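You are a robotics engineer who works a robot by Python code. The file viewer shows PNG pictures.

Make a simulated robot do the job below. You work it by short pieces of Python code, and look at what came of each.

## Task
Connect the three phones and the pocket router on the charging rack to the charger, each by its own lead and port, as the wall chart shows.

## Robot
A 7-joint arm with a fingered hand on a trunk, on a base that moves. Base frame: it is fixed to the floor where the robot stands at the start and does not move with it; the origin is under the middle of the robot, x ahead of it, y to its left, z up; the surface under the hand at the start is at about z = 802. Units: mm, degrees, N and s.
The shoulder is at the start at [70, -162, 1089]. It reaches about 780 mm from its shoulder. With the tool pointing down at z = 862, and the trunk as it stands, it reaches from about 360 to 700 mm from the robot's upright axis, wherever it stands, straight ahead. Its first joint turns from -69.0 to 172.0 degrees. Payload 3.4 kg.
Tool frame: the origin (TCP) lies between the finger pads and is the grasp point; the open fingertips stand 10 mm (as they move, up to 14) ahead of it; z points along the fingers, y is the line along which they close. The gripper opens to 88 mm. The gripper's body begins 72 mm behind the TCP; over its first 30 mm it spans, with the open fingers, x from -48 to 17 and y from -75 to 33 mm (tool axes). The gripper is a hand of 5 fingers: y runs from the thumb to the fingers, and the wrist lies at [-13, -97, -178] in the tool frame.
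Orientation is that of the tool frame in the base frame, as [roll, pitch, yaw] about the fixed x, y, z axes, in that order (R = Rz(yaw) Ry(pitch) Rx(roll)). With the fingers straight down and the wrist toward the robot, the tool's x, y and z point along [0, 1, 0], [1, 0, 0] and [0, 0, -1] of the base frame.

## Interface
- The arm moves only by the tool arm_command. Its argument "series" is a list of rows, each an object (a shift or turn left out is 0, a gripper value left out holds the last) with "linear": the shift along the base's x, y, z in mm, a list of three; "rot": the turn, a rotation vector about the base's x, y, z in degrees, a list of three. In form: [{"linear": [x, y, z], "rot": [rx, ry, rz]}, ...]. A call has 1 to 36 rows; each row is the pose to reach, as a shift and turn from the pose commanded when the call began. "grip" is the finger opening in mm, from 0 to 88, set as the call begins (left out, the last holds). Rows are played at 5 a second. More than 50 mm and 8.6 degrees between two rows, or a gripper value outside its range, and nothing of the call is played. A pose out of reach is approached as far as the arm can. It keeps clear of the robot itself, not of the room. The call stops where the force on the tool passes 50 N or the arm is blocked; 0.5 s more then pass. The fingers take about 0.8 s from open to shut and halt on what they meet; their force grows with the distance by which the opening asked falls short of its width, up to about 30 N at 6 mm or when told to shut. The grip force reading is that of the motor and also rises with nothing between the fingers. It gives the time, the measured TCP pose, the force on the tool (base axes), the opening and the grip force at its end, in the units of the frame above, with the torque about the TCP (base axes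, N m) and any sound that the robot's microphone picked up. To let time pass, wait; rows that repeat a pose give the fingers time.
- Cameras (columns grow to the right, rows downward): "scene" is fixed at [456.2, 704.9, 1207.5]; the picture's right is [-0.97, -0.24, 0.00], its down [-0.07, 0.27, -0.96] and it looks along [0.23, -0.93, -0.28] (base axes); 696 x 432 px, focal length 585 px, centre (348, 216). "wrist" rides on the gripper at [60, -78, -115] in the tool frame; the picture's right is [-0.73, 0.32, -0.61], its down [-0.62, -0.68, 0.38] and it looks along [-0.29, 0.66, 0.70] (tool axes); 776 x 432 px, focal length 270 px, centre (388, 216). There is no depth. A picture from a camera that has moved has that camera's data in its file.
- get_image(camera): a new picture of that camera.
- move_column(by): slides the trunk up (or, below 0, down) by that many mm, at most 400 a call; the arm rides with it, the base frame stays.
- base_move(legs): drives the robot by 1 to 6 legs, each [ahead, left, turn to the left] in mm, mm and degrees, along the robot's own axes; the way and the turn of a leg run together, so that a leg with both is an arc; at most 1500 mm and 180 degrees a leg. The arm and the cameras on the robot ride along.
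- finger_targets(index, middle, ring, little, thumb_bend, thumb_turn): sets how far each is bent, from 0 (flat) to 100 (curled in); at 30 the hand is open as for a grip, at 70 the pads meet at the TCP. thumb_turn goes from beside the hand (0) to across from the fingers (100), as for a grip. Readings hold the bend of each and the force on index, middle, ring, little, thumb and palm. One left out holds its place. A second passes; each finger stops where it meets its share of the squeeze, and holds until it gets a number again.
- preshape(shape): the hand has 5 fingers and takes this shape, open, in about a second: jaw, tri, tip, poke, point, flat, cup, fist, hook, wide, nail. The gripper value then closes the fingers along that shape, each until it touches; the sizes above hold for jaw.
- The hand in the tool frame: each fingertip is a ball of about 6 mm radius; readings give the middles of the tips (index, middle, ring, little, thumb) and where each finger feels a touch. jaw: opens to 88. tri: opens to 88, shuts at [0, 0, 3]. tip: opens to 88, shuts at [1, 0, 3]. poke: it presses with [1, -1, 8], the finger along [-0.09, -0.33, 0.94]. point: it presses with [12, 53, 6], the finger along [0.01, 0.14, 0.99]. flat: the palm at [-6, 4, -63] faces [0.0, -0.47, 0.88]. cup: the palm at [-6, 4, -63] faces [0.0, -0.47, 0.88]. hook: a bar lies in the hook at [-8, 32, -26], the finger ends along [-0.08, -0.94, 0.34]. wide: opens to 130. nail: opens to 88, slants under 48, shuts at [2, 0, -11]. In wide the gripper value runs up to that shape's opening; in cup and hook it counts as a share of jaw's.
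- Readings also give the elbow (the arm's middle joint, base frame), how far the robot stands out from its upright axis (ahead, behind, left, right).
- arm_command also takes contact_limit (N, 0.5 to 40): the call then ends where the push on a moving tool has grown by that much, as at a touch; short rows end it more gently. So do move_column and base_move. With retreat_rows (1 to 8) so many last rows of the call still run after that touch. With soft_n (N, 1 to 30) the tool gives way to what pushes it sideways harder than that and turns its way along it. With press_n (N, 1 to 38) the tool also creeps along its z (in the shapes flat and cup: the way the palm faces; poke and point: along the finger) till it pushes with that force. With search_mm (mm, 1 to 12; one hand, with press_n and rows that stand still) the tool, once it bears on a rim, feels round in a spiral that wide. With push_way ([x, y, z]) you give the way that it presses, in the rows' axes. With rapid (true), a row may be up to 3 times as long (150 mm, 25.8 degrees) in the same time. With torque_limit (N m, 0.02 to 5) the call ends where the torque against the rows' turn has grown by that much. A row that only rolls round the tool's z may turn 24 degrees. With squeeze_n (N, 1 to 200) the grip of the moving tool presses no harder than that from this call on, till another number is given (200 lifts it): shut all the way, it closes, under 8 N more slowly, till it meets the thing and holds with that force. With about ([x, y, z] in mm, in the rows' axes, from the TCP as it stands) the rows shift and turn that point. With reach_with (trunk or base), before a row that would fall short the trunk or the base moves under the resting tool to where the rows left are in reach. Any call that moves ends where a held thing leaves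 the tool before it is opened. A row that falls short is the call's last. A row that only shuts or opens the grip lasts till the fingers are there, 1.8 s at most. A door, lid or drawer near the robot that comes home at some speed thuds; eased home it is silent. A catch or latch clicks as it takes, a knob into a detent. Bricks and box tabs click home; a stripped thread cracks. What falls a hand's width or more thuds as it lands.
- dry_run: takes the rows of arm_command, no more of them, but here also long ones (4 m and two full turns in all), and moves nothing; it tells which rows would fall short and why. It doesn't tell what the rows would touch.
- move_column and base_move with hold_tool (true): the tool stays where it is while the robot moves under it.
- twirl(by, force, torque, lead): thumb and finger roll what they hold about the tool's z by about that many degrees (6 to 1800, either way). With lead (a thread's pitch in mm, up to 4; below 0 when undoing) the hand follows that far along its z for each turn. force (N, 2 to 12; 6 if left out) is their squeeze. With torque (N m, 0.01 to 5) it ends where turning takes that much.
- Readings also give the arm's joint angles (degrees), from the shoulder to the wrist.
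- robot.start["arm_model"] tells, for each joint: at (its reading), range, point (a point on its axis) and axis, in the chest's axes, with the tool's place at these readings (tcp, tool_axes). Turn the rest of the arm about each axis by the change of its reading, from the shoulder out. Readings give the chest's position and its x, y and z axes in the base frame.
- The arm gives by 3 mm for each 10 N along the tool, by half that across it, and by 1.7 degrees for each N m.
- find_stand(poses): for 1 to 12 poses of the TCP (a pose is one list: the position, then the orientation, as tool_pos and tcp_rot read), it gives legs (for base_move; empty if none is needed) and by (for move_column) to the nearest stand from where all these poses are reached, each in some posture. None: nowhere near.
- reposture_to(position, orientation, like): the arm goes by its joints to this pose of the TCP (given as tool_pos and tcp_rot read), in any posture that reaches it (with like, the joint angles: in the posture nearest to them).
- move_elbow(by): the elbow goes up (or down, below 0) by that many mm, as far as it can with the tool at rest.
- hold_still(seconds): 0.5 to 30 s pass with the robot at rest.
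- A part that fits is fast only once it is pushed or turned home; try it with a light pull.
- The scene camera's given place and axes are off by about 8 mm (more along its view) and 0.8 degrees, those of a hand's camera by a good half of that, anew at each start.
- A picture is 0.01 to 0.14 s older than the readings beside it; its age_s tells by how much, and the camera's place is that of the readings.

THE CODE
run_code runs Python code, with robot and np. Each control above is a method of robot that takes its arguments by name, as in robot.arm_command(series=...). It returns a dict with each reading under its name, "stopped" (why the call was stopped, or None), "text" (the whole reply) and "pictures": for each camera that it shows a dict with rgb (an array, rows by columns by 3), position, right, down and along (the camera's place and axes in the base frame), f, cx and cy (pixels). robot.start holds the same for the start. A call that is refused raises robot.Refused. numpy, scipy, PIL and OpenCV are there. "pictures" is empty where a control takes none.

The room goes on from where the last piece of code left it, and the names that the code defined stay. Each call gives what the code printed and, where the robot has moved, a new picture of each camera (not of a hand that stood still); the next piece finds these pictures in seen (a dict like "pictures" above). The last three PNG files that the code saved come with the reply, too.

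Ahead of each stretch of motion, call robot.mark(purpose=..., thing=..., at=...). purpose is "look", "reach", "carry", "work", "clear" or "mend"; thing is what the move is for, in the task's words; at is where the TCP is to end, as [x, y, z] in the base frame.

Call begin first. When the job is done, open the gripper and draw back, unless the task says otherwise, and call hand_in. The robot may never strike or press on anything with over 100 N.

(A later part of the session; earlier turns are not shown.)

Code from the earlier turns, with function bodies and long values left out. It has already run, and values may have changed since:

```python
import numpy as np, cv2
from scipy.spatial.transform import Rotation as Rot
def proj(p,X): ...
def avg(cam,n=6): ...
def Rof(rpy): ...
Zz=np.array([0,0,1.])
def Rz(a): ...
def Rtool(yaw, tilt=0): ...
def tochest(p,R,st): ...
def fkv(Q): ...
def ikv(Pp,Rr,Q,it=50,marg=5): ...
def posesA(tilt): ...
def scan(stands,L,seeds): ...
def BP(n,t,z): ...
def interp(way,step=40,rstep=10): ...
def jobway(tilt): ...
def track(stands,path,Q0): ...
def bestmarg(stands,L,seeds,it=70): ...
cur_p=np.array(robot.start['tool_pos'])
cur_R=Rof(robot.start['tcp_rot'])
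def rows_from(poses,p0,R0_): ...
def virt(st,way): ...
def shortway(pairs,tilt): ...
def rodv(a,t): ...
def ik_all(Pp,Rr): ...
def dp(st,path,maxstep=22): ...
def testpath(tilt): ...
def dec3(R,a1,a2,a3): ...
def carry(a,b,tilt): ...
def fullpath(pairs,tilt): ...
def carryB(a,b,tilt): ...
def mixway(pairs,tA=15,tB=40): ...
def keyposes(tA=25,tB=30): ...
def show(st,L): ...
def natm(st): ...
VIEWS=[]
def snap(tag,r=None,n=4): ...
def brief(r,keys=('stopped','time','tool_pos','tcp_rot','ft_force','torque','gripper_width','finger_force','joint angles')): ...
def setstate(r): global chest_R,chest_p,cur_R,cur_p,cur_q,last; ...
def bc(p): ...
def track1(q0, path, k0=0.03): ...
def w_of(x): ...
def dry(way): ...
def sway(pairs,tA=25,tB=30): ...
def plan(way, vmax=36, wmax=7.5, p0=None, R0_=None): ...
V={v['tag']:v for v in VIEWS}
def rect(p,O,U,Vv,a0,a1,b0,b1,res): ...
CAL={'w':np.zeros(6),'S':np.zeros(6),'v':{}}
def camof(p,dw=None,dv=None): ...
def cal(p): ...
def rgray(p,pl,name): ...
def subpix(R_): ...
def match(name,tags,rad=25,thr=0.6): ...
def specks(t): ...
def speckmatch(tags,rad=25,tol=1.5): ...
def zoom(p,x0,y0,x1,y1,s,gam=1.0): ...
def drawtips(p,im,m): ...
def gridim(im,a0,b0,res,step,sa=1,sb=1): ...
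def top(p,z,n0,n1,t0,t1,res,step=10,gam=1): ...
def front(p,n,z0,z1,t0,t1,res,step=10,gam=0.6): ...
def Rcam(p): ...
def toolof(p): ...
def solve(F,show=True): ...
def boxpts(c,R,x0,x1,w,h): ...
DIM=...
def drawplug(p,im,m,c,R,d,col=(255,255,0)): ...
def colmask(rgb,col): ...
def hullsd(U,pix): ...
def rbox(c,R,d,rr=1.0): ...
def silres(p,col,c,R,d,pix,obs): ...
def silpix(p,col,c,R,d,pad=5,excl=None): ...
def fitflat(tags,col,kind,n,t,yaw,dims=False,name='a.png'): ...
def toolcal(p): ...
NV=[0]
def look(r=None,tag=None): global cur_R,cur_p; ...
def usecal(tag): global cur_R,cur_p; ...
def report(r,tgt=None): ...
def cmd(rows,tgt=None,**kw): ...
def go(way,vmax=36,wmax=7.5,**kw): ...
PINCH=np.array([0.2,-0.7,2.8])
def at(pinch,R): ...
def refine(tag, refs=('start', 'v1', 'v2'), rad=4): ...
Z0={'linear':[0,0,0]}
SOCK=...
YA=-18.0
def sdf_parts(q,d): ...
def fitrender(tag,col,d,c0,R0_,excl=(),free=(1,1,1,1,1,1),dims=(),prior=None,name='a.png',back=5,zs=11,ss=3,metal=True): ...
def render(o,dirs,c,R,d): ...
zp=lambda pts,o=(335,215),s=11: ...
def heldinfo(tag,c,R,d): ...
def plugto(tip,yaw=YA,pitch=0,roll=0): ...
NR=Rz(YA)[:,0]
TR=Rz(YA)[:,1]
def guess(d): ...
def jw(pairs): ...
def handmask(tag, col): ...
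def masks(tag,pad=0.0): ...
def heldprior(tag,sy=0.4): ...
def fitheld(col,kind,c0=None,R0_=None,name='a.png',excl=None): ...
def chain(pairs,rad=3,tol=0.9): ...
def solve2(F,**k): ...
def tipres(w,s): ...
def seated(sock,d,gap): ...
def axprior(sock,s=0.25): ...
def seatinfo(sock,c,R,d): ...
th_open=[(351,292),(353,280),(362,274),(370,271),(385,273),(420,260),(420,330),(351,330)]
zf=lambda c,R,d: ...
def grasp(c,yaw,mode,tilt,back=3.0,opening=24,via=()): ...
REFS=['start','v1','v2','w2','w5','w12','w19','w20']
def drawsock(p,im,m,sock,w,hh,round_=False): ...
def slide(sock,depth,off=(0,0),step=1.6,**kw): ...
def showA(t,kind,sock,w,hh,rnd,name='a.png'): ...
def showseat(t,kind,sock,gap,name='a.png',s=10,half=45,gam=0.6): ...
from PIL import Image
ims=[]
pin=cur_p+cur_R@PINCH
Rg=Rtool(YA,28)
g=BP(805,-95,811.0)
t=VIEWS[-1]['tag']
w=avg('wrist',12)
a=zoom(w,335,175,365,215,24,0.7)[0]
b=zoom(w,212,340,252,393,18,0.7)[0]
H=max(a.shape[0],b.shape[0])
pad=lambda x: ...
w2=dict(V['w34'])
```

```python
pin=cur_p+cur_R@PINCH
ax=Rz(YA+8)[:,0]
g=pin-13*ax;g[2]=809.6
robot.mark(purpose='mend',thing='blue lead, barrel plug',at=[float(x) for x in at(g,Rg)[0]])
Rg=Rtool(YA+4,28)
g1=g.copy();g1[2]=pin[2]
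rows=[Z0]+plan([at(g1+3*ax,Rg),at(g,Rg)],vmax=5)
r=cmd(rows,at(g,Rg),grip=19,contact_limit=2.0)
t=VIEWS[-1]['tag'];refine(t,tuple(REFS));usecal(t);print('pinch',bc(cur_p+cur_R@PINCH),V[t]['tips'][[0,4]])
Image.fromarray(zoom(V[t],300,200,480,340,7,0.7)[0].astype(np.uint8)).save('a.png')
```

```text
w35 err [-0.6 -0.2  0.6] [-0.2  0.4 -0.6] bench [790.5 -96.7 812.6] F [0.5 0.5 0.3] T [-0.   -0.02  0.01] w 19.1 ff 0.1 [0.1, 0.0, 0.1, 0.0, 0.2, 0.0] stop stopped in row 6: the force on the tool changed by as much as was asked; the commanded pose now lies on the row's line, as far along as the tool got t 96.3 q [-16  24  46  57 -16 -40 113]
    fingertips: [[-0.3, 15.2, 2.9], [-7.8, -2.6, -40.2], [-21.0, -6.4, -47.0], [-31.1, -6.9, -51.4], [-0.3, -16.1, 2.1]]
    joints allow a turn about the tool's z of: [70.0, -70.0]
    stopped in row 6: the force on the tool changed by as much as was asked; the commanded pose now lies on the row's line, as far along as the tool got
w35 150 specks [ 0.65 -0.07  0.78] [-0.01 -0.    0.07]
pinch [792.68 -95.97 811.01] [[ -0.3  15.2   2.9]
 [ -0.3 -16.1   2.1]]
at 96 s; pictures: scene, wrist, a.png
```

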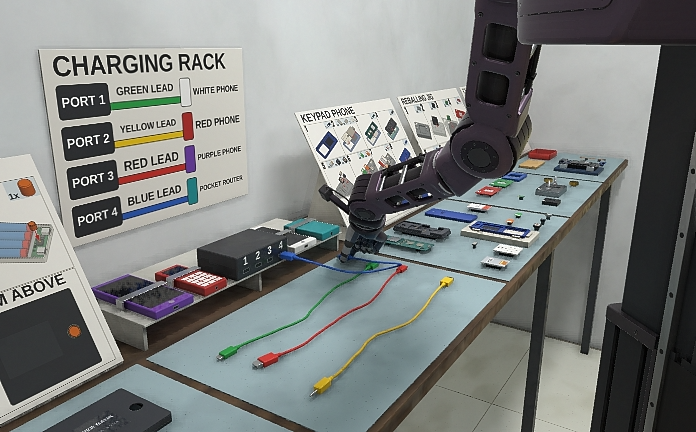

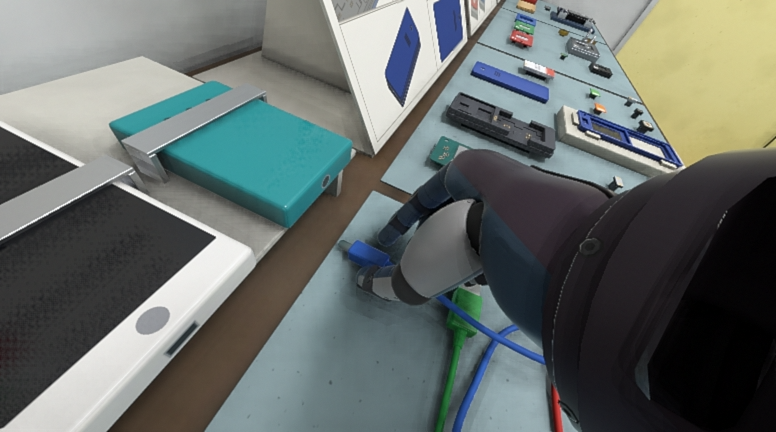

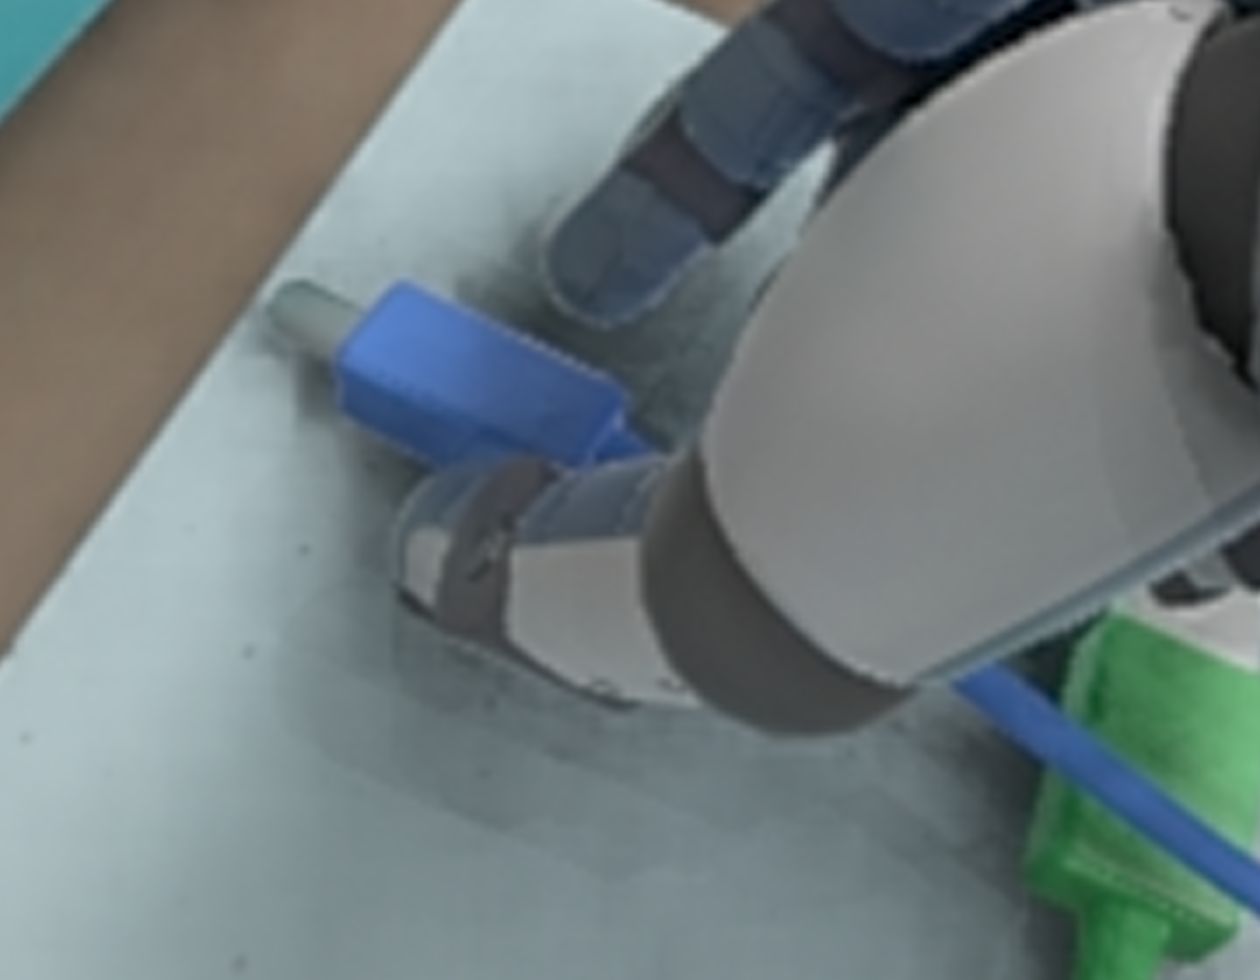

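```python
h=fitrender('w35','blue',DIM['B'],BP(799,-95.5,CAL['mat'][0]+4.8),Rz(YA+4),excl=[th_open],free=(1,1,1,0,0,1),prior=zf)
print(bc(h[0]));_=heldinfo('w35',*h)
```

```text
w35 fit [-1.38  0.59 -0.   -3.  ] sd [0.04 0.07 0.09 0.24] cost 2532 1897
[797.58 -95.   807.53]
finger balls in plug axes [ -4.6 -16.8   3.2] [-6.3 14.4  3.8]
roll,pitch(+nose down),yaw vs rack [0. 0. 1.] tip [818.  -94.7 807.5]
at 96 s; pictures: none, as the robot has not moved
```

```python
c,Rp,_=h
g=c-6.3*Rp[:,0]+0.0*Rp[:,1];g[2]=(cur_p+cur_R@PINCH)[2]-0.2
Rg=Rtool(YA+1,28)
rows=rows_from([at(g,Rg)]*2,cur_p,cur_R)
r=cmd(rows,at(g,Rg),grip=0,squeeze_n=8)
t=VIEWS[-1]['tag'];refine(t,tuple(REFS));usecal(t);print('pinch',bc(cur_p+cur_R@PINCH),V[t]['tips'][[0,4]])
h2=fitrender(t,'blue',DIM['B'],c,Rp,excl=masks(t),free=(1,1,1,0,0,1),prior=zf,name='f.png')
print(bc(h2[0]));TIPT,RPT=heldinfo(t,*h2)
```

```text
w36 err [ 0.3 -1.3 -1.9] [ 0.  -0.1  0.4] bench [790.1 -97.1 811.2] F [0.2 0.6 2.3] T [0.04 0.02 0.01] w 5.3 ff 7.8 [2.5, 0.1, 0.0, 0.1, 4.3, 0.1] stop None t 97.1 q [-16  24  47  57 -18 -41 114]
    fingertips: [[0.9, 7.6, 4.4], [-7.8, -2.6, -40.2], [-21.0, -6.4, -47.0], [-31.1, -6.9, -51.4], [0.3, -12.3, 2.3]]
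    touch: [[0.8, 3.9, 4.5], -, -, -, [-2.3, -10.3, 6.8]]
    joints allow a turn about the tool's z of: [70.0, -80.0]
w36 158 specks [0.28 0.69 1.94] [ 0.02 -0.08  0.01]
pinch [792.06 -95.56 810.76] [[  0.9   7.6   4.4]
 [  0.3 -12.3   2.3]]
w36 fit [ 0.34 -0.64  0.03  1.36] sd [0.06 0.08 0.1  0.35] cost 1426 1151
[797.93 -95.64 807.56]
finger balls in plug axes [-4.6 -8.   2.1] [-5.8 11.9  3.7]
roll,pitch(+nose down),yaw vs rack [0.  0.  2.4] tip [818.3 -94.9 807.6]
at 97 s; pictures: scene, wrist
```

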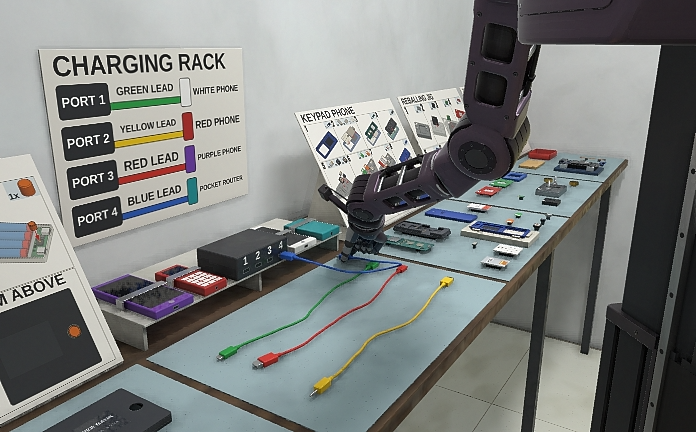

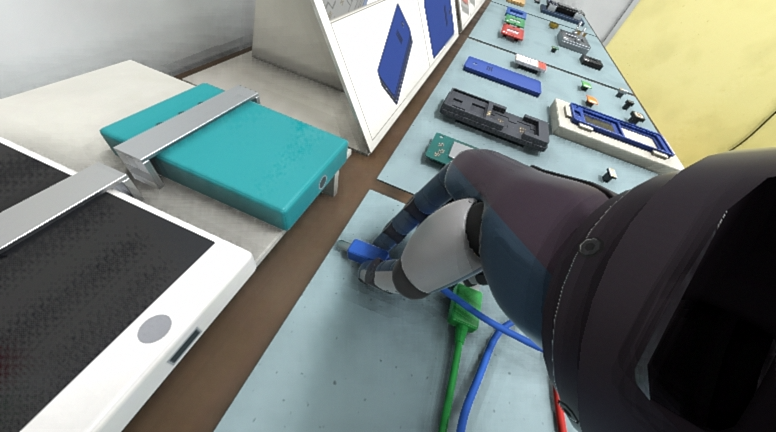

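```python
import os
print(os.path.exists('f.png'),os.getcwd())
s=BP(*SOCK['router'])
b=plugto(s-3*NR)
robot.mark(purpose='carry',thing='blue lead, barrel plug to the pocket router',at=[float(x) for x in plugto(s+8.3*NR)[0]])
r=go([plugto(s-11*NR-22*Zz+1.5*TR,YA+1),plugto(s-8*NR-2*Zz),b],vmax=14,wmax=4)
t=VIEWS[-1]['tag'];refine(t,tuple(REFS));usecal(t);print('tip',bc(cur_p+cur_R@TIPT),SOCK['router'],V[t]['tips'][[0,4]])
h3=fitrender(t,'blue',DIM['B'],*guess(DIM['B']),excl=masks(t),prior=heldprior(t),name='f.png');_=heldinfo(t,*h3)
showA(t,'B','router',4.8,4.8,True,name='a.png')
Image.open('f.png').save('g.png');Image.open('a.png').save('h.png')
```

```text
True /workdir/runs/start0
w37 err [-0.9 -0.6 -0.5] [-0.  -0.2 -0.1] bench [799.2 -98.7 855.9] F [-0.3 -0.7 -1.1] T [-0.05  0.02 -0.01] w 6.5 ff 3.4 [2.9, 0.0, 0.0, 0.1, 3.0, 0.0] stop None t 98.7 q [-18  24  50  68 -13 -52 110]
    fingertips: [[0.9, 7.6, 4.4], [-6.6, -2.4, -44.8], [-20.5, -5.1, -52.3], [-30.1, -5.9, -56.7], [-0.5, -12.1, 2.9]]
    touch: [[1.3, 4.6, 3.5], -, -, -, [0.0, -7.2, 2.1]]
    joints allow a turn about the tool's z of: [80.0, -110.0]
w37 122 specks [1.   0.12 0.3 ] [-0.   -0.01  0.05]
tip [828.02 -98.35 850.74] [830.8, -97.8, 850.9] [[  0.9   7.6   4.4]
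 [ -0.5 -12.1   2.9]]
w37 fit [ 0.15 -0.25  0.21 -4.9   2.08  2.19] sd [0.05 0.11 0.18 0.83 0.7  0.47] cost 1827 1212
finger balls in plug axes [-5.1 -7.7  1.1] [-6.  11.9  3.4]
roll,pitch(+nose down),yaw vs rack [-4.8  2.   2. ] tip [828.1 -97.9 850.2]
at 99 s; pictures: scene, wrist, a.png, h.png
```

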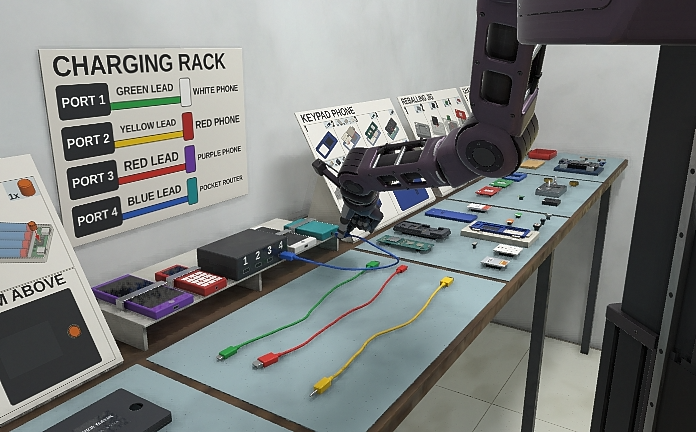

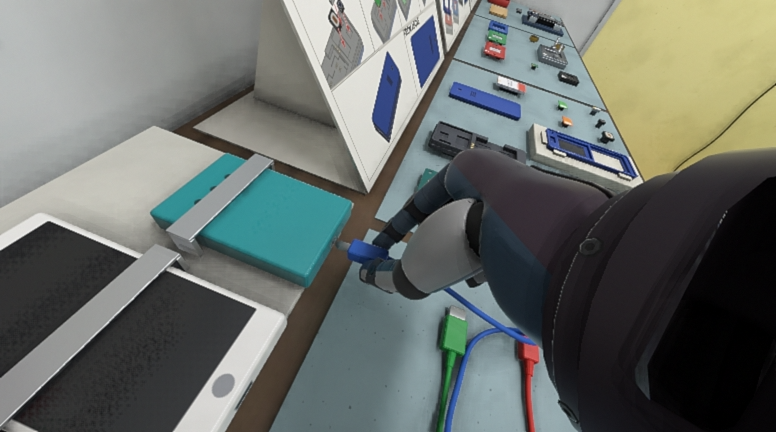

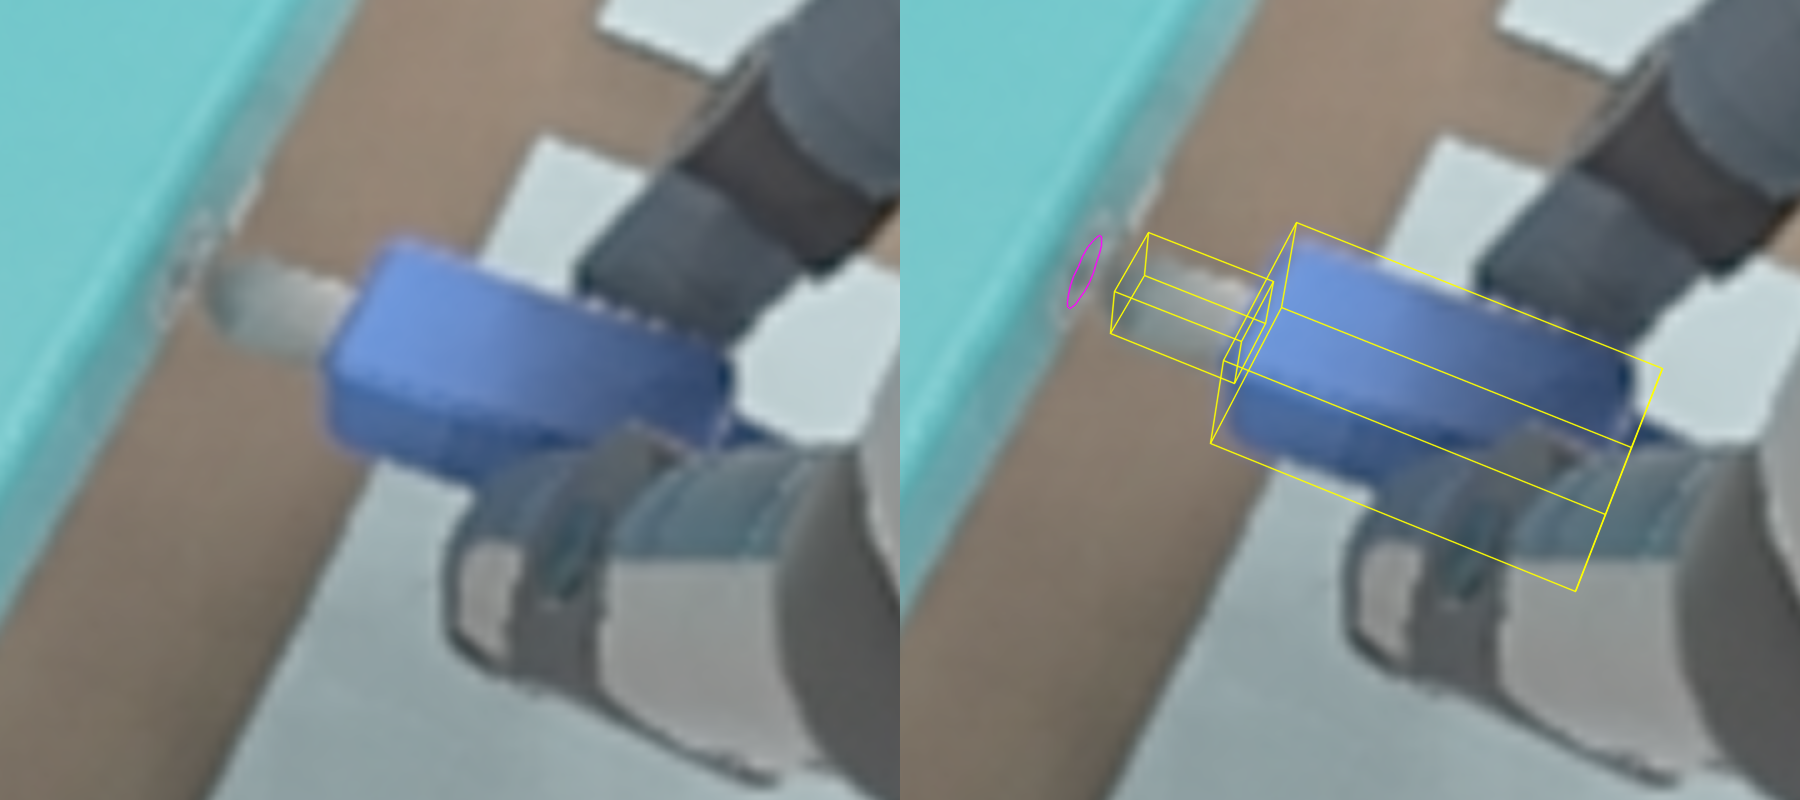

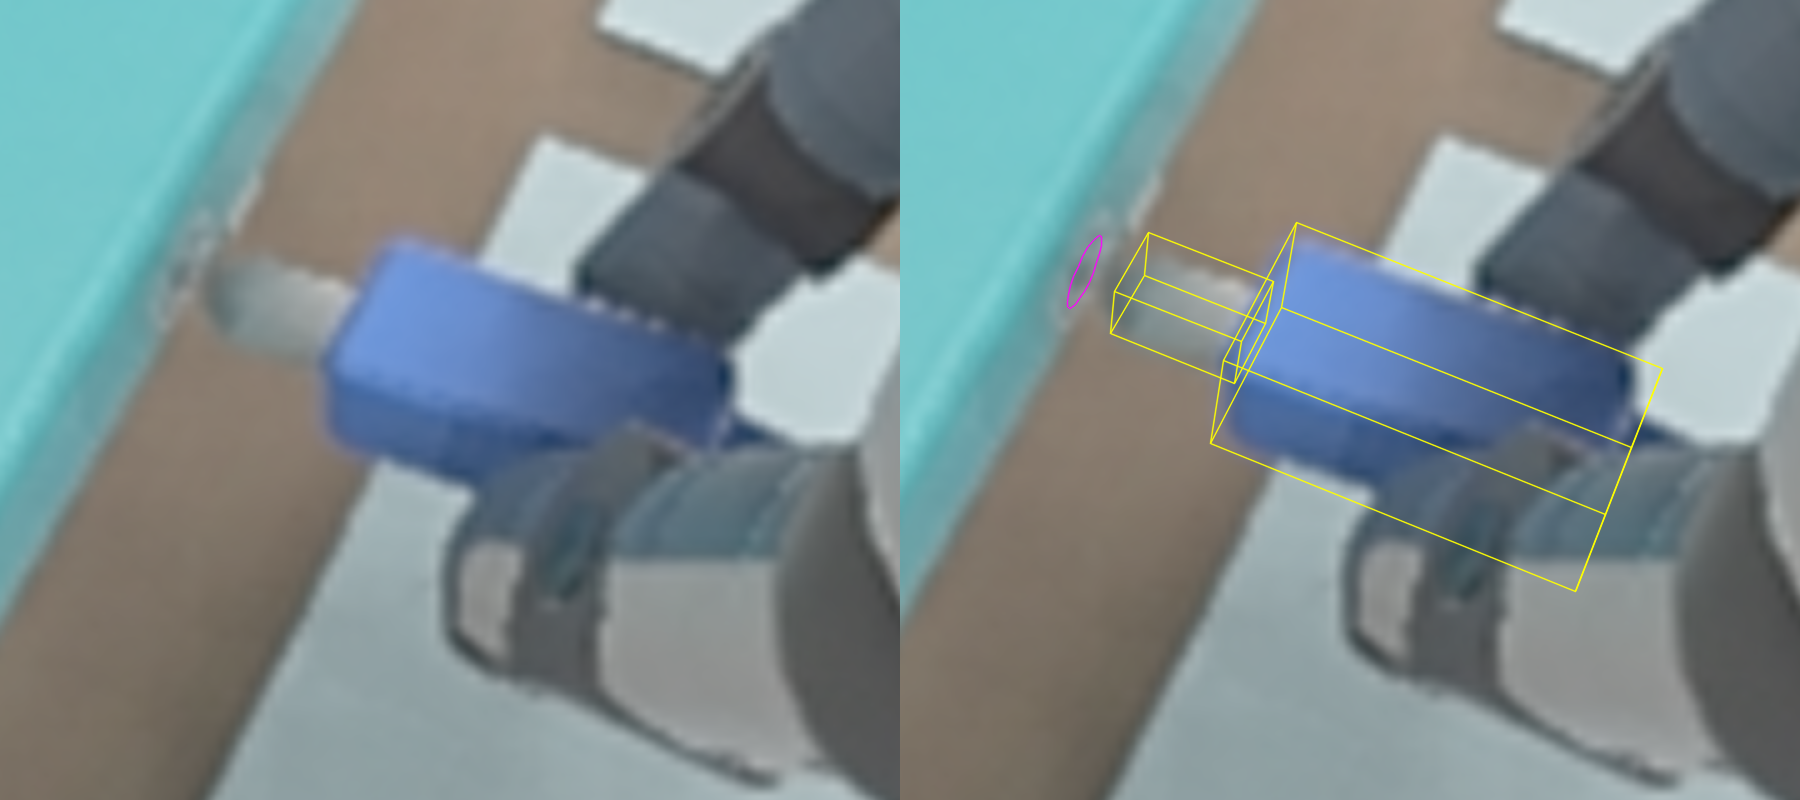

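```python
TIPT,RPT=heldinfo('w37',(h3[0]+guess(DIM['B'])[0])/2,Rot.from_matrix([h3[1],guess(DIM['B'])[1]]).mean().as_matrix(),DIM['B'])
robot.mark(purpose='work',thing='blue lead, barrel plug into the pocket router',at=[float(x) for x in plugto(s+8.3*NR)[0]])
t=slide('router',7.0,off=(0.2,0.2),step=2.0,contact_limit=3.0)
def check(t,col,kind,sock,w,hh,rnd):
    d=dict(DIM[kind]);c0,R0=guess(d)
    h=fitrender(t,col,d,c0,R0,excl=masks(t)+[facepoly(t,sock)],prior=lambda c,R,d:np.r_[axprior(sock,0.4)(c,R,d),heldprior(t,1.5)(c,R,d)],name='f.png',zs=8)
    seatinfo(sock,*h);heldinfo(t,*h);print('tips',V[t]['tips'][[0,4]].round(1).tolist());return h
def facepoly(t,sock):
    sp=BP(*SOCK[sock]);cc=cal(V[t])
    P=[proj(cc,sp+a*NR+b*TR+c*Zz) for a,b,c in [(0,-25,-7),(0,25,-7),(0,25,8),(0,-25,8),(30,-25,8),(30,25,8)]]
    return cv2.convexHull(np.array(P,np.float32))[:,0]
h4=check(t,'blue','B','router',4.8,4.8,True)
showA(t,'B','router',4.8,4.8,True,name='a.png')
```

```text
finger balls in plug axes [-4.9 -7.9  1.6] [-6.1 11.8  3.1]
roll,pitch(+nose down),yaw vs rack [-2.4  0.9  1. ] tip [828.1 -98.1 850.5]
w38 err [-4.7 -0.1 -0.2] [-0.3  0.  -0.3] bench [805.2 -97.9 856.3] F [ 0.1  0.1 -0.3] T [-0.02 -0.01 -0.02] w 7.0 ff 6.7 [5.6, 0.1, 0.1, 0.1, 5.5, 0.1] stop stopped in row 5: the force on the tool changed by as much as was asked; the commanded pose now lies on the row's line, as far along as the tool got t 100.3 q [-17  24  50  68 -12 -51 110]
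    fingertips: [[1.0, 6.5, 3.8], [-7.1, -1.9, -47.9], [-20.4, -4.3, -54.5], [-30.5, -5.3, -57.6], [1.4, -11.0, 2.3]]
    touch: [[1.8, 3.9, 3.0], -, -, -, [1.0, -7.0, 2.5]]
    joints allow a turn about the tool's z of: [80.0, -110.0]
    stopped in row 5: the force on the tool changed by as much as was asked; the commanded pose now lies on the row's line, as far along as the tool got
w38 141 specks [1.02 1.31 1.14] [ 0.01 -0.01  0.04]
tip (if held as before) [834.19 -96.49 852.1 ] [830.8, -97.8, 850.9]
w38 fit [-1.8   0.68  2.72 -1.08 11.08 -5.32] sd [0.1  0.33 0.56 1.23 1.46 0.88] cost 1020 774
router gap 7.0 front [823.8 -96.9 852.5] roll,pitch,yaw [-1.9 10.9 -5.8]
finger balls in plug axes [-2.4 -7.7 -1.2] [-4.2  9.6  1.2]
roll,pitch(+nose down),yaw vs rack [-1.9 10.9 -5.8] tip [831.9 -97.7 850.9]
tips [[1.0, 6.5, 3.8], [1.4, -11.0, 2.3]]
at 100 s; pictures: scene, wrist, f.png, a.png
```

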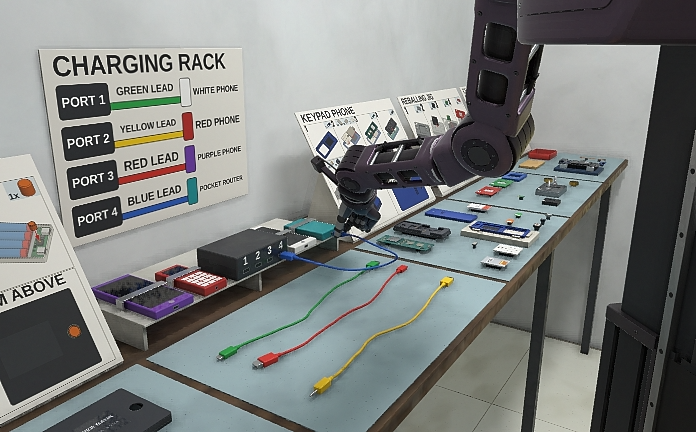

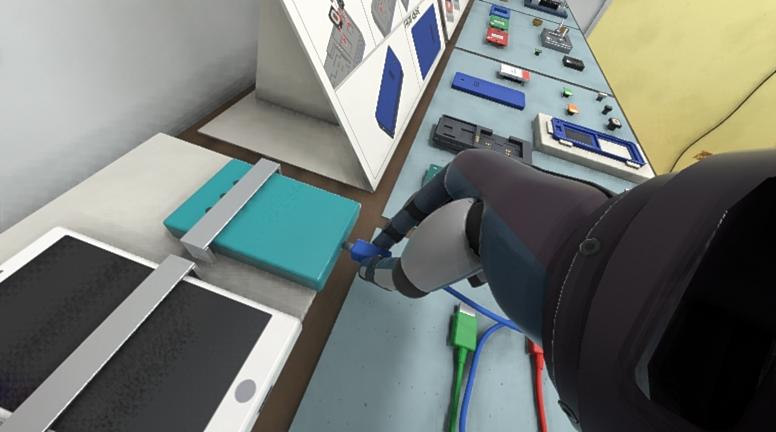

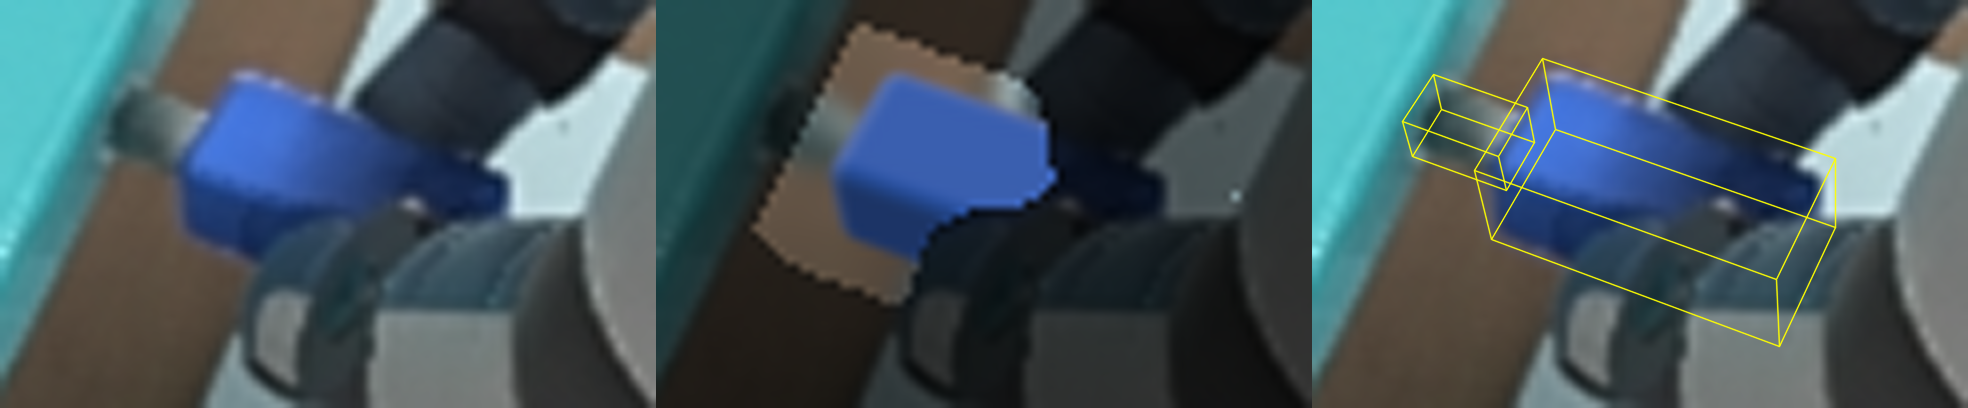

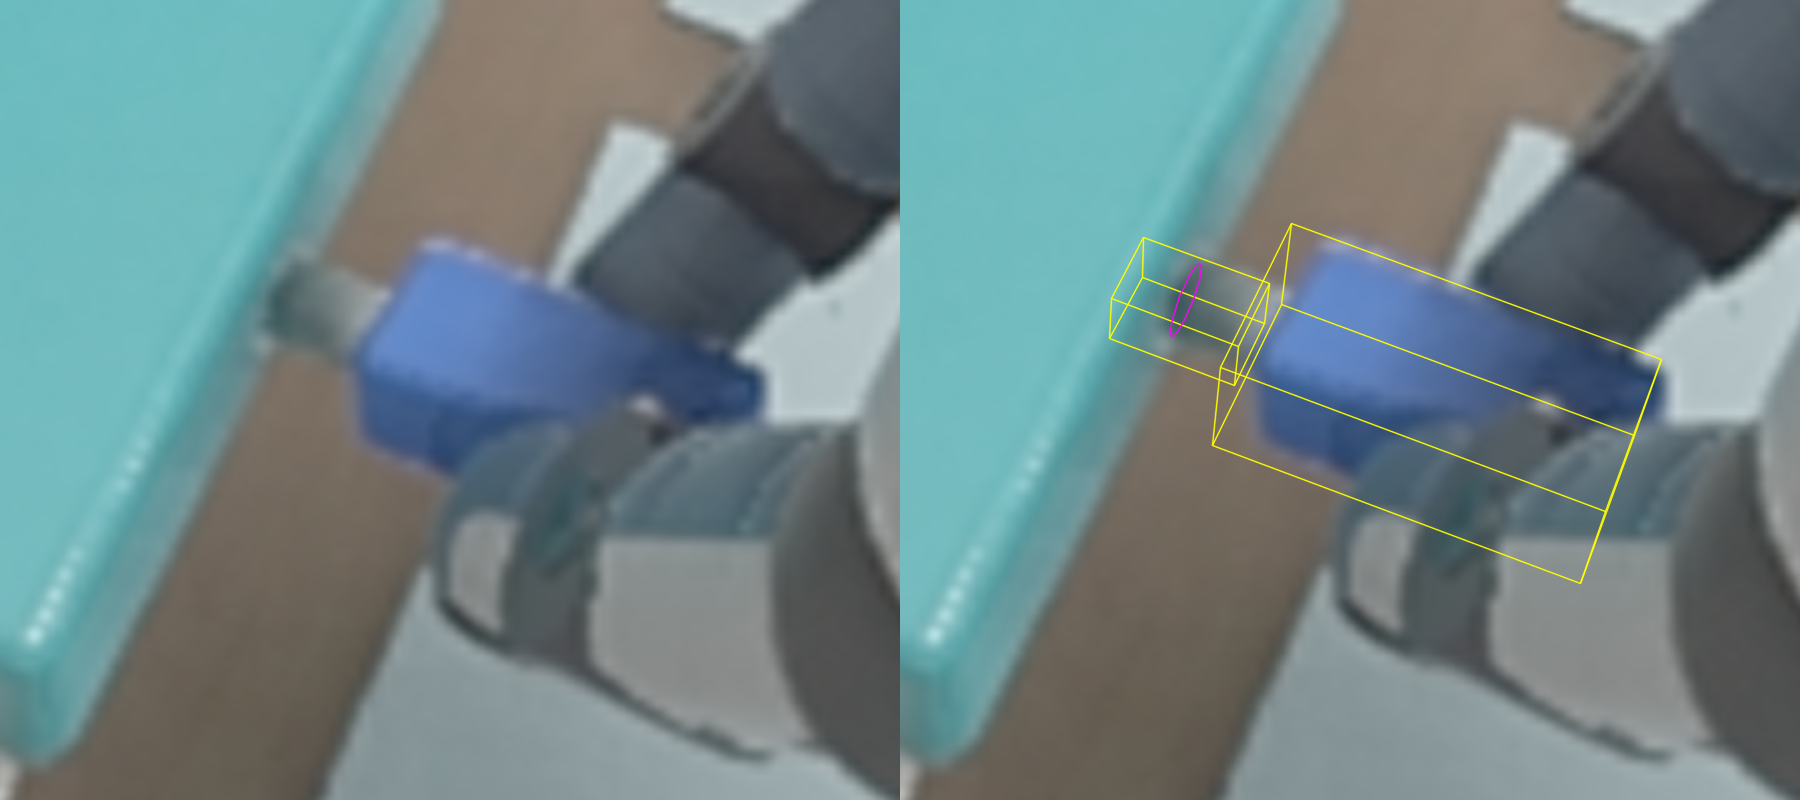

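```python
def rel(steps,**kw):
    # steps: cumulative (n,t,z) shifts in rack axes
    rows=[{'linear':[float(x) for x in a*NR+b*TR+c*Zz]} for a,b,c in steps]
    r=cmd(rows,None,**kw);t=VIEWS[-1]['tag'];refine(t,tuple(REFS));usecal(t);print('tip (if held as before)',bc(cur_p+cur_R@TIPT).round(1));return t
t=rel([(0.5,-0.7,-0.7),(1.5,-1.2,-1.2),(3,-1.2,-1.2),(4.5,-1.0,-1.2)],grip=0,squeeze_n=16,contact_limit=7)
def check(t,col,kind,sock,sy=0.6):
    d=dict(DIM[kind]);c0,R0=guess(d);tp,tR=toolcal(V[t]);mid=tp+tR@((V[t]['tips'][0]+V[t]['tips'][4])/2)
    zrel=(tp+tR@PINCH-c0)@R0[:,2]
    pr=lambda c,R,d:np.r_[axprior(sock,0.5)(c,R,d),heldprior(t,sy)(c,R,d),((tp+tR@PINCH-c)@R[:,2]-zrel)/0.3]
    h=fitrender(t,col,d,c0-R0[:,0]*max(0,(c0+R0[:,0]*(d['L']/2+4)-BP(*SOCK[sock]))@NR+1.5)*0,R0,excl=masks(t)+[facepoly(t,sock)],prior=pr,name='f.png',zs=7)
    seatinfo(sock,*h);heldinfo(t,*h);print('tips',V[t]['tips'][[0,4]].round(1).tolist());return h
h4=check(t,'blue','B','router')
showA(t,'B','router',4.8,4.8,True,name='a.png')
```

```text
w39 bench [807.3 -99.6 855.3] F [-2.4 -0.4  0.6] T [ 0.   -0.01 -0.02] w 5.7 ff 13.8 [13.4, 0.1, 0.1, 0.0, 12.2, 0.1] stop None t 101.6 q [-16  25  50  66 -12 -51 110]
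    fingertips: [[3.6, 7.5, 4.3], [-6.4, -2.5, -48.9], [-22.1, -3.4, -54.9], [-31.3, -4.9, -58.4], [-1.3, -9.3, 1.7]]
    touch: [[2.9, 4.5, 4.7], -, -, -, [0.6, -5.2, 1.3]]
    joints allow a turn about the tool's z of: [80.0, -100.0]
w39 114 specks [1.95 1.53 0.59] [-0.01 -0.05  0.06]
tip (if held as before) [837.4 -98.1 850.6]
w39 fit [-3.23 -1.48  0.15 -6.3   1.13  6.77] sd [0.06 0.14 0.22 1.14 1.04 0.64] cost 848 718
router gap 5.0 front [825.8 -98.  850.4] roll,pitch,yaw [-6.5  1.5  6.4]
finger balls in plug axes [-0.2 -6.7  2.1] [-3.1 10.5  4.6]
roll,pitch(+nose down),yaw vs rack [-6.5  1.5  6.4] tip [834.1 -97.1 850.2]
tips [[3.6, 7.5, 4.3], [-1.3, -9.3, 1.7]]
at 102 s; pictures: scene, wrist, f.png, a.png
```

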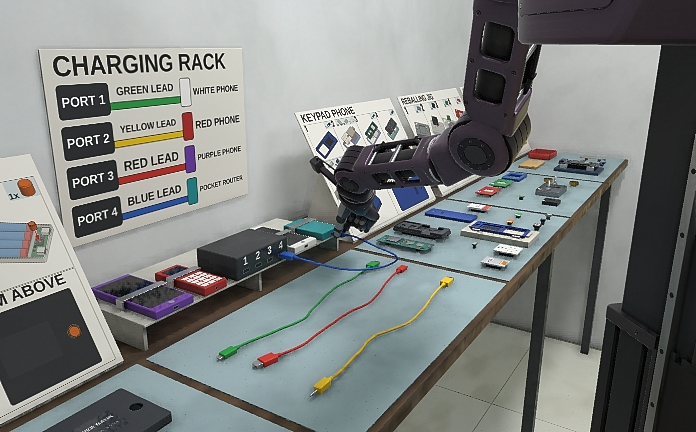

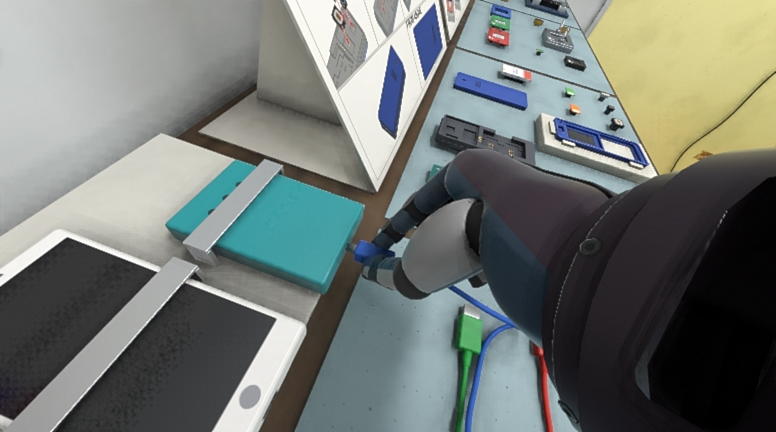

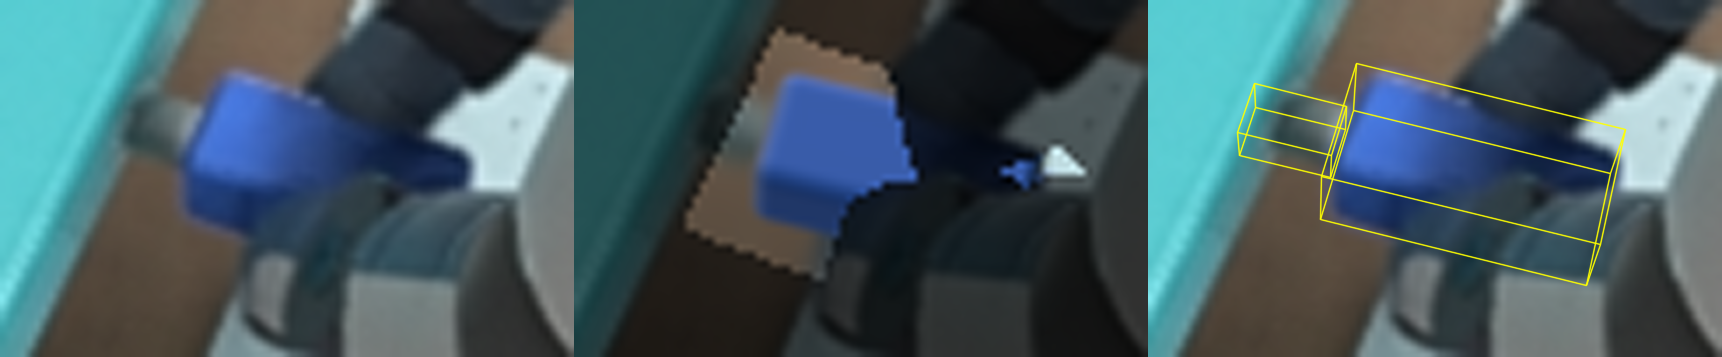

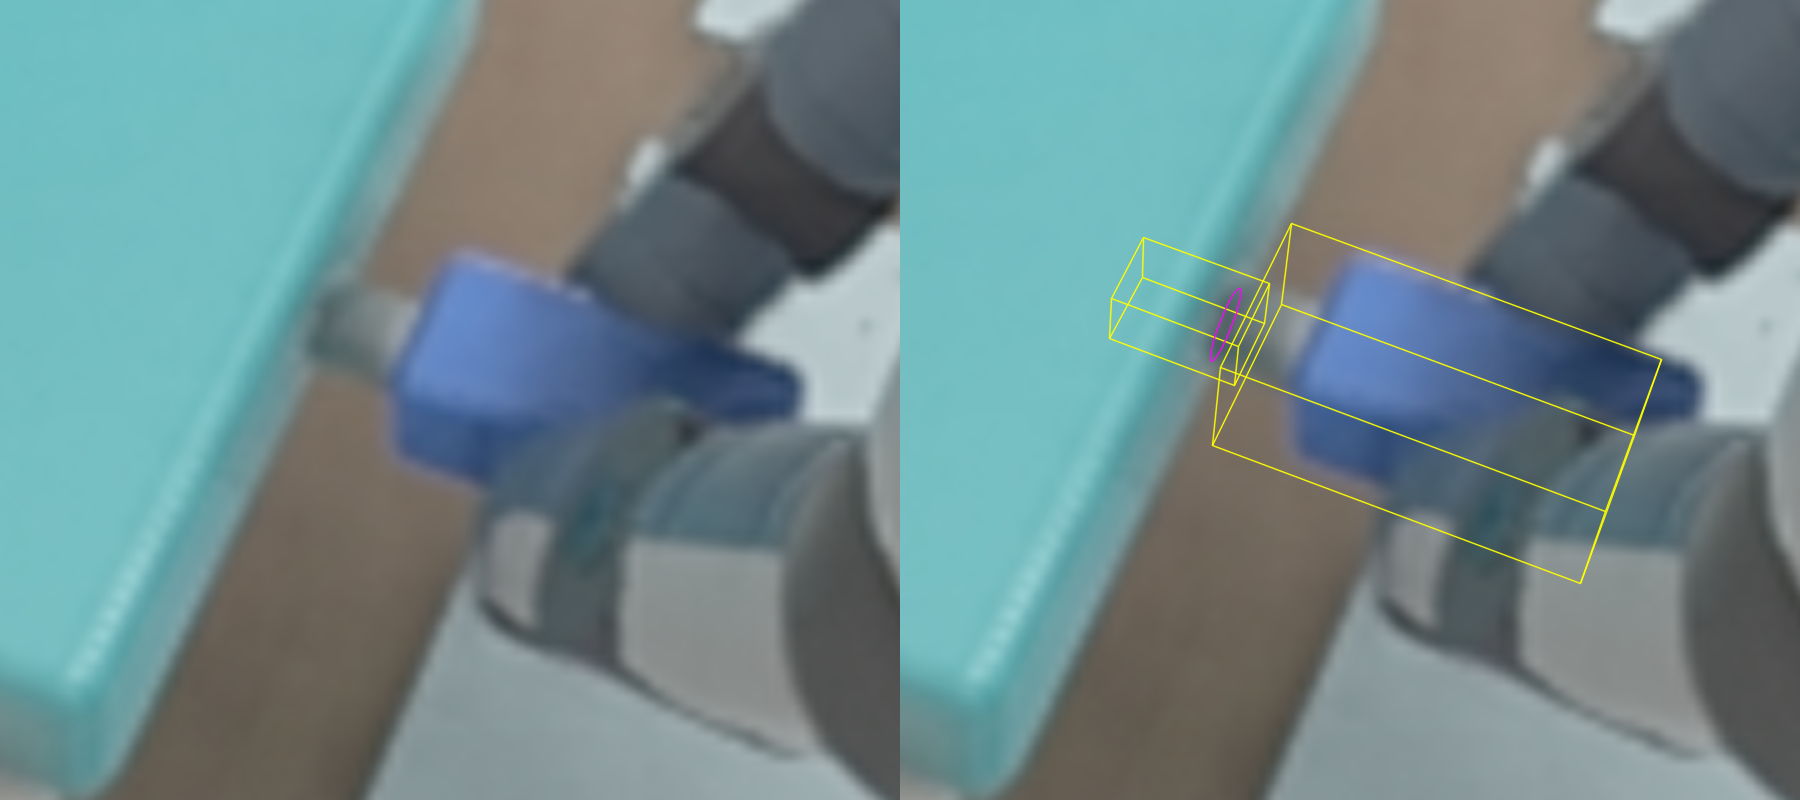

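```python
def relq(steps,**kw):
    global cur_p,cur_R
    rows=[{'linear':[float(x) for x in a*NR+b*TR+c*Zz]} for a,b,c in steps]
    r=robot.arm_command(series=rows,**kw);setstate(r)
    NV[0]+=1;tag='w%d'%NV[0];w=dict(r['pictures']['wrist']);w['rgb']=np.asarray(w['rgb']).astype(float);w['tag']=tag
    for k in('position','right','down','along'):w[k]=np.array(w[k],float)
    w['tp']=np.array(r['tool_pos']);w['tR']=Rof(r['tcp_rot']);w['tips']=np.array(r['fingertips']);VIEWS.append(w);V[tag]=w
    cur_p,cur_R=toolcal(w);w['tp'],w['tR']=cur_p,cur_R;report(r);return tag,r
print(V['w39']['rgb'].dtype,type(V['w39']['position']))
ta,ra=relq([(1.5,1.5,0),(4,3,0),(7.5,4.3,0),(11,5.3,0),(13,5.5,0),(13,5.5,0),(13,5.5,0)],squeeze_n=24,contact_limit=22)
Fn=-np.array(ra['ft_force'])@NR
back=max(0,(Fn-2)*0.45)
tb,rb=relq([(-back/2,-0.6,0),(-back,-1.2,0)])
for t in(ta,tb):
    refine(t,tuple(REFS));usecal(t);check(t,'blue','B','router')
Image.fromarray(np.hstack([zoom(V[t],325,220,415,295,10,0.6)[0] for t in(ta,tb)]).astype(np.uint8)).save('a.png')
```

```text
float64 <class 'numpy.ndarray'>
Traceback (most recent call last):
  File "code92", line 11, in <module>
    ta,ra=relq([(1.5,1.5,0),(4,3,0),(7.5,4.3,0),(11,5.3,0),(13,5.5,0),(13,5.5,0),(13,5.5,0)],squeeze_n=24,contact_limit=22)
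          ~~~~^^^^^^^^^^^^^^^^^^^^^^^^^^^^^^^^^^^^^^^^^^^^^^^^^^^^^^^^^^^^^^^^^^^^^^^^^^^^^^^^^^^^^^^^^^^^^^^^^^^^^^^^^^^^^
  File "code92", line 6, in relq
    NV[0]+=1;tag='w%d'%NV[0];w=dict(r['pictures']['wrist']);w['rgb']=np.asarray(w['rgb']).astype(float);w['tag']=tag
                                    ~~~~~~~~~~~~~^^^^^^^^^
KeyError: 'wrist'
at 104 s; pictures: scene, wrist
```

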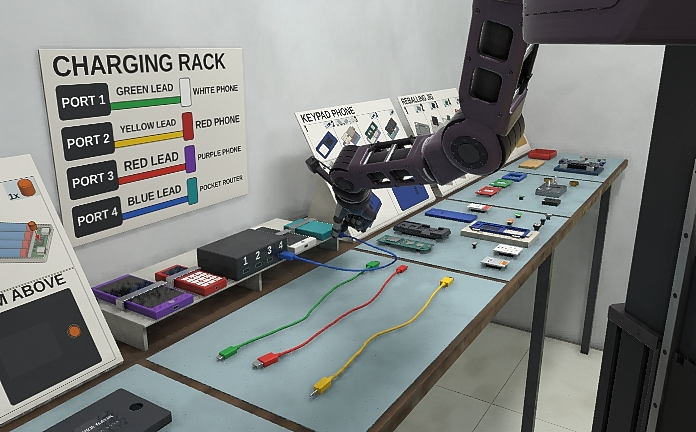

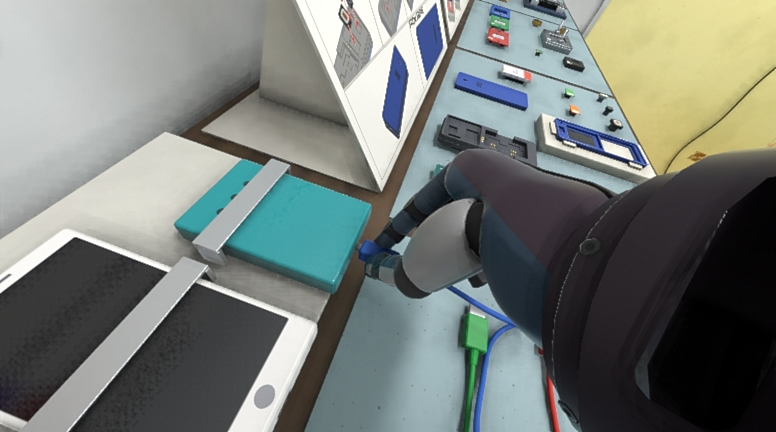

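```python
print(last['text'])
w=dict(seen['wrist']);w['rgb']=np.asarray(w['rgb']).astype(float);tag='w%d'%NV[0];w['tag']=tag
for k in('position','right','down','along'):w[k]=np.array(w[k],float)
w['tp']=np.array(last['tool_pos']);w['tR']=Rof(last['tcp_rot']);w['tips']=np.array(last['fingertips']);VIEWS.append(w);V[tag]=w
cur_p,cur_R=toolcal(w);w['tp'],w['tR']=cur_p,cur_R;report(last)
Image.fromarray(np.hstack([zoom(V[t],325,220,415,295,10,0.6)[0] for t in('w39',tag)]).astype(np.uint8)).save('a.png')
```

```text
time: 103.5
tool_pos: [746.0, -340.5, 854.5]
tcp_rot: [-177.6, -28.5, -21.9]
ft_force: [-17.1, 0.6, 0.7]
mean force: [-17.13, 1.48, 0.77]
torque: [0.0, 0.04, -0.08]
gripper_width: 3.3
finger_force: 23.8
shape: tip
bend: [66.0, 100.0, 100.0, 100.0, 66.0, 100.0]
finger forces: [26.6, 0.1, 0.0, 0.1, 21.4, 0.1]
fingertips: [[1.0, 8.3, 3.6], [-6.4, -2.5, -48.9], [-22.1, -3.4, -54.9], [-31.3, -4.9, -58.4], [-0.8, -7.6, 1.2]]
touch: [[1.2, 5.6, 4.0], -, -, -, [-0.3, -4.8, 1.6]]
joint angles: [-13.9, 26.0, 49.6, 63.4, -12.6, -51.3, 110.2]
elbow: [484.6, -87.7, 1096.4]
joints allow a turn about the tool's z of: [70.0, -100.0]
trunk travel left (down, up): [-846.0, 94.0]
robot x, y, heading: [319.3, 188.9, 26.8]
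stands out: [261.0, 262.0, 261.0, 682.0]
chest position: [316.3, 184.0, 1359.5]
chest axes: [[0.8937, 0.4486, 0.0034], [-0.4486, 0.8937, 0.0005], [-0.0028, -0.002, 1.0]]
w40 bench [813.6 -96.8 854.2] F [-16.5  -4.6   0.7] T [-0.01  0.04 -0.08] w 3.3 ff 23.8 [26.6, 0.1, 0.0, 0.1, 21.4, 0.1] stop None t 103.5 q [-14  26  50  63 -13 -51 110]
    mean force: [-17.13, 1.48, 0.77]
    fingertips: [[1.0, 8.3, 3.6], [-6.4, -2.5, -48.9], [-22.1, -3.4, -54.9], [-31.3, -4.9, -58.4], [-0.8, -7.6, 1.2]]
    touch: [[1.2, 5.6, 4.0], -, -, -, [-0.3, -4.8, 1.6]]
    joints allow a turn about the tool's z of: [70.0, -100.0]
at 104 s; pictures: a.png
```

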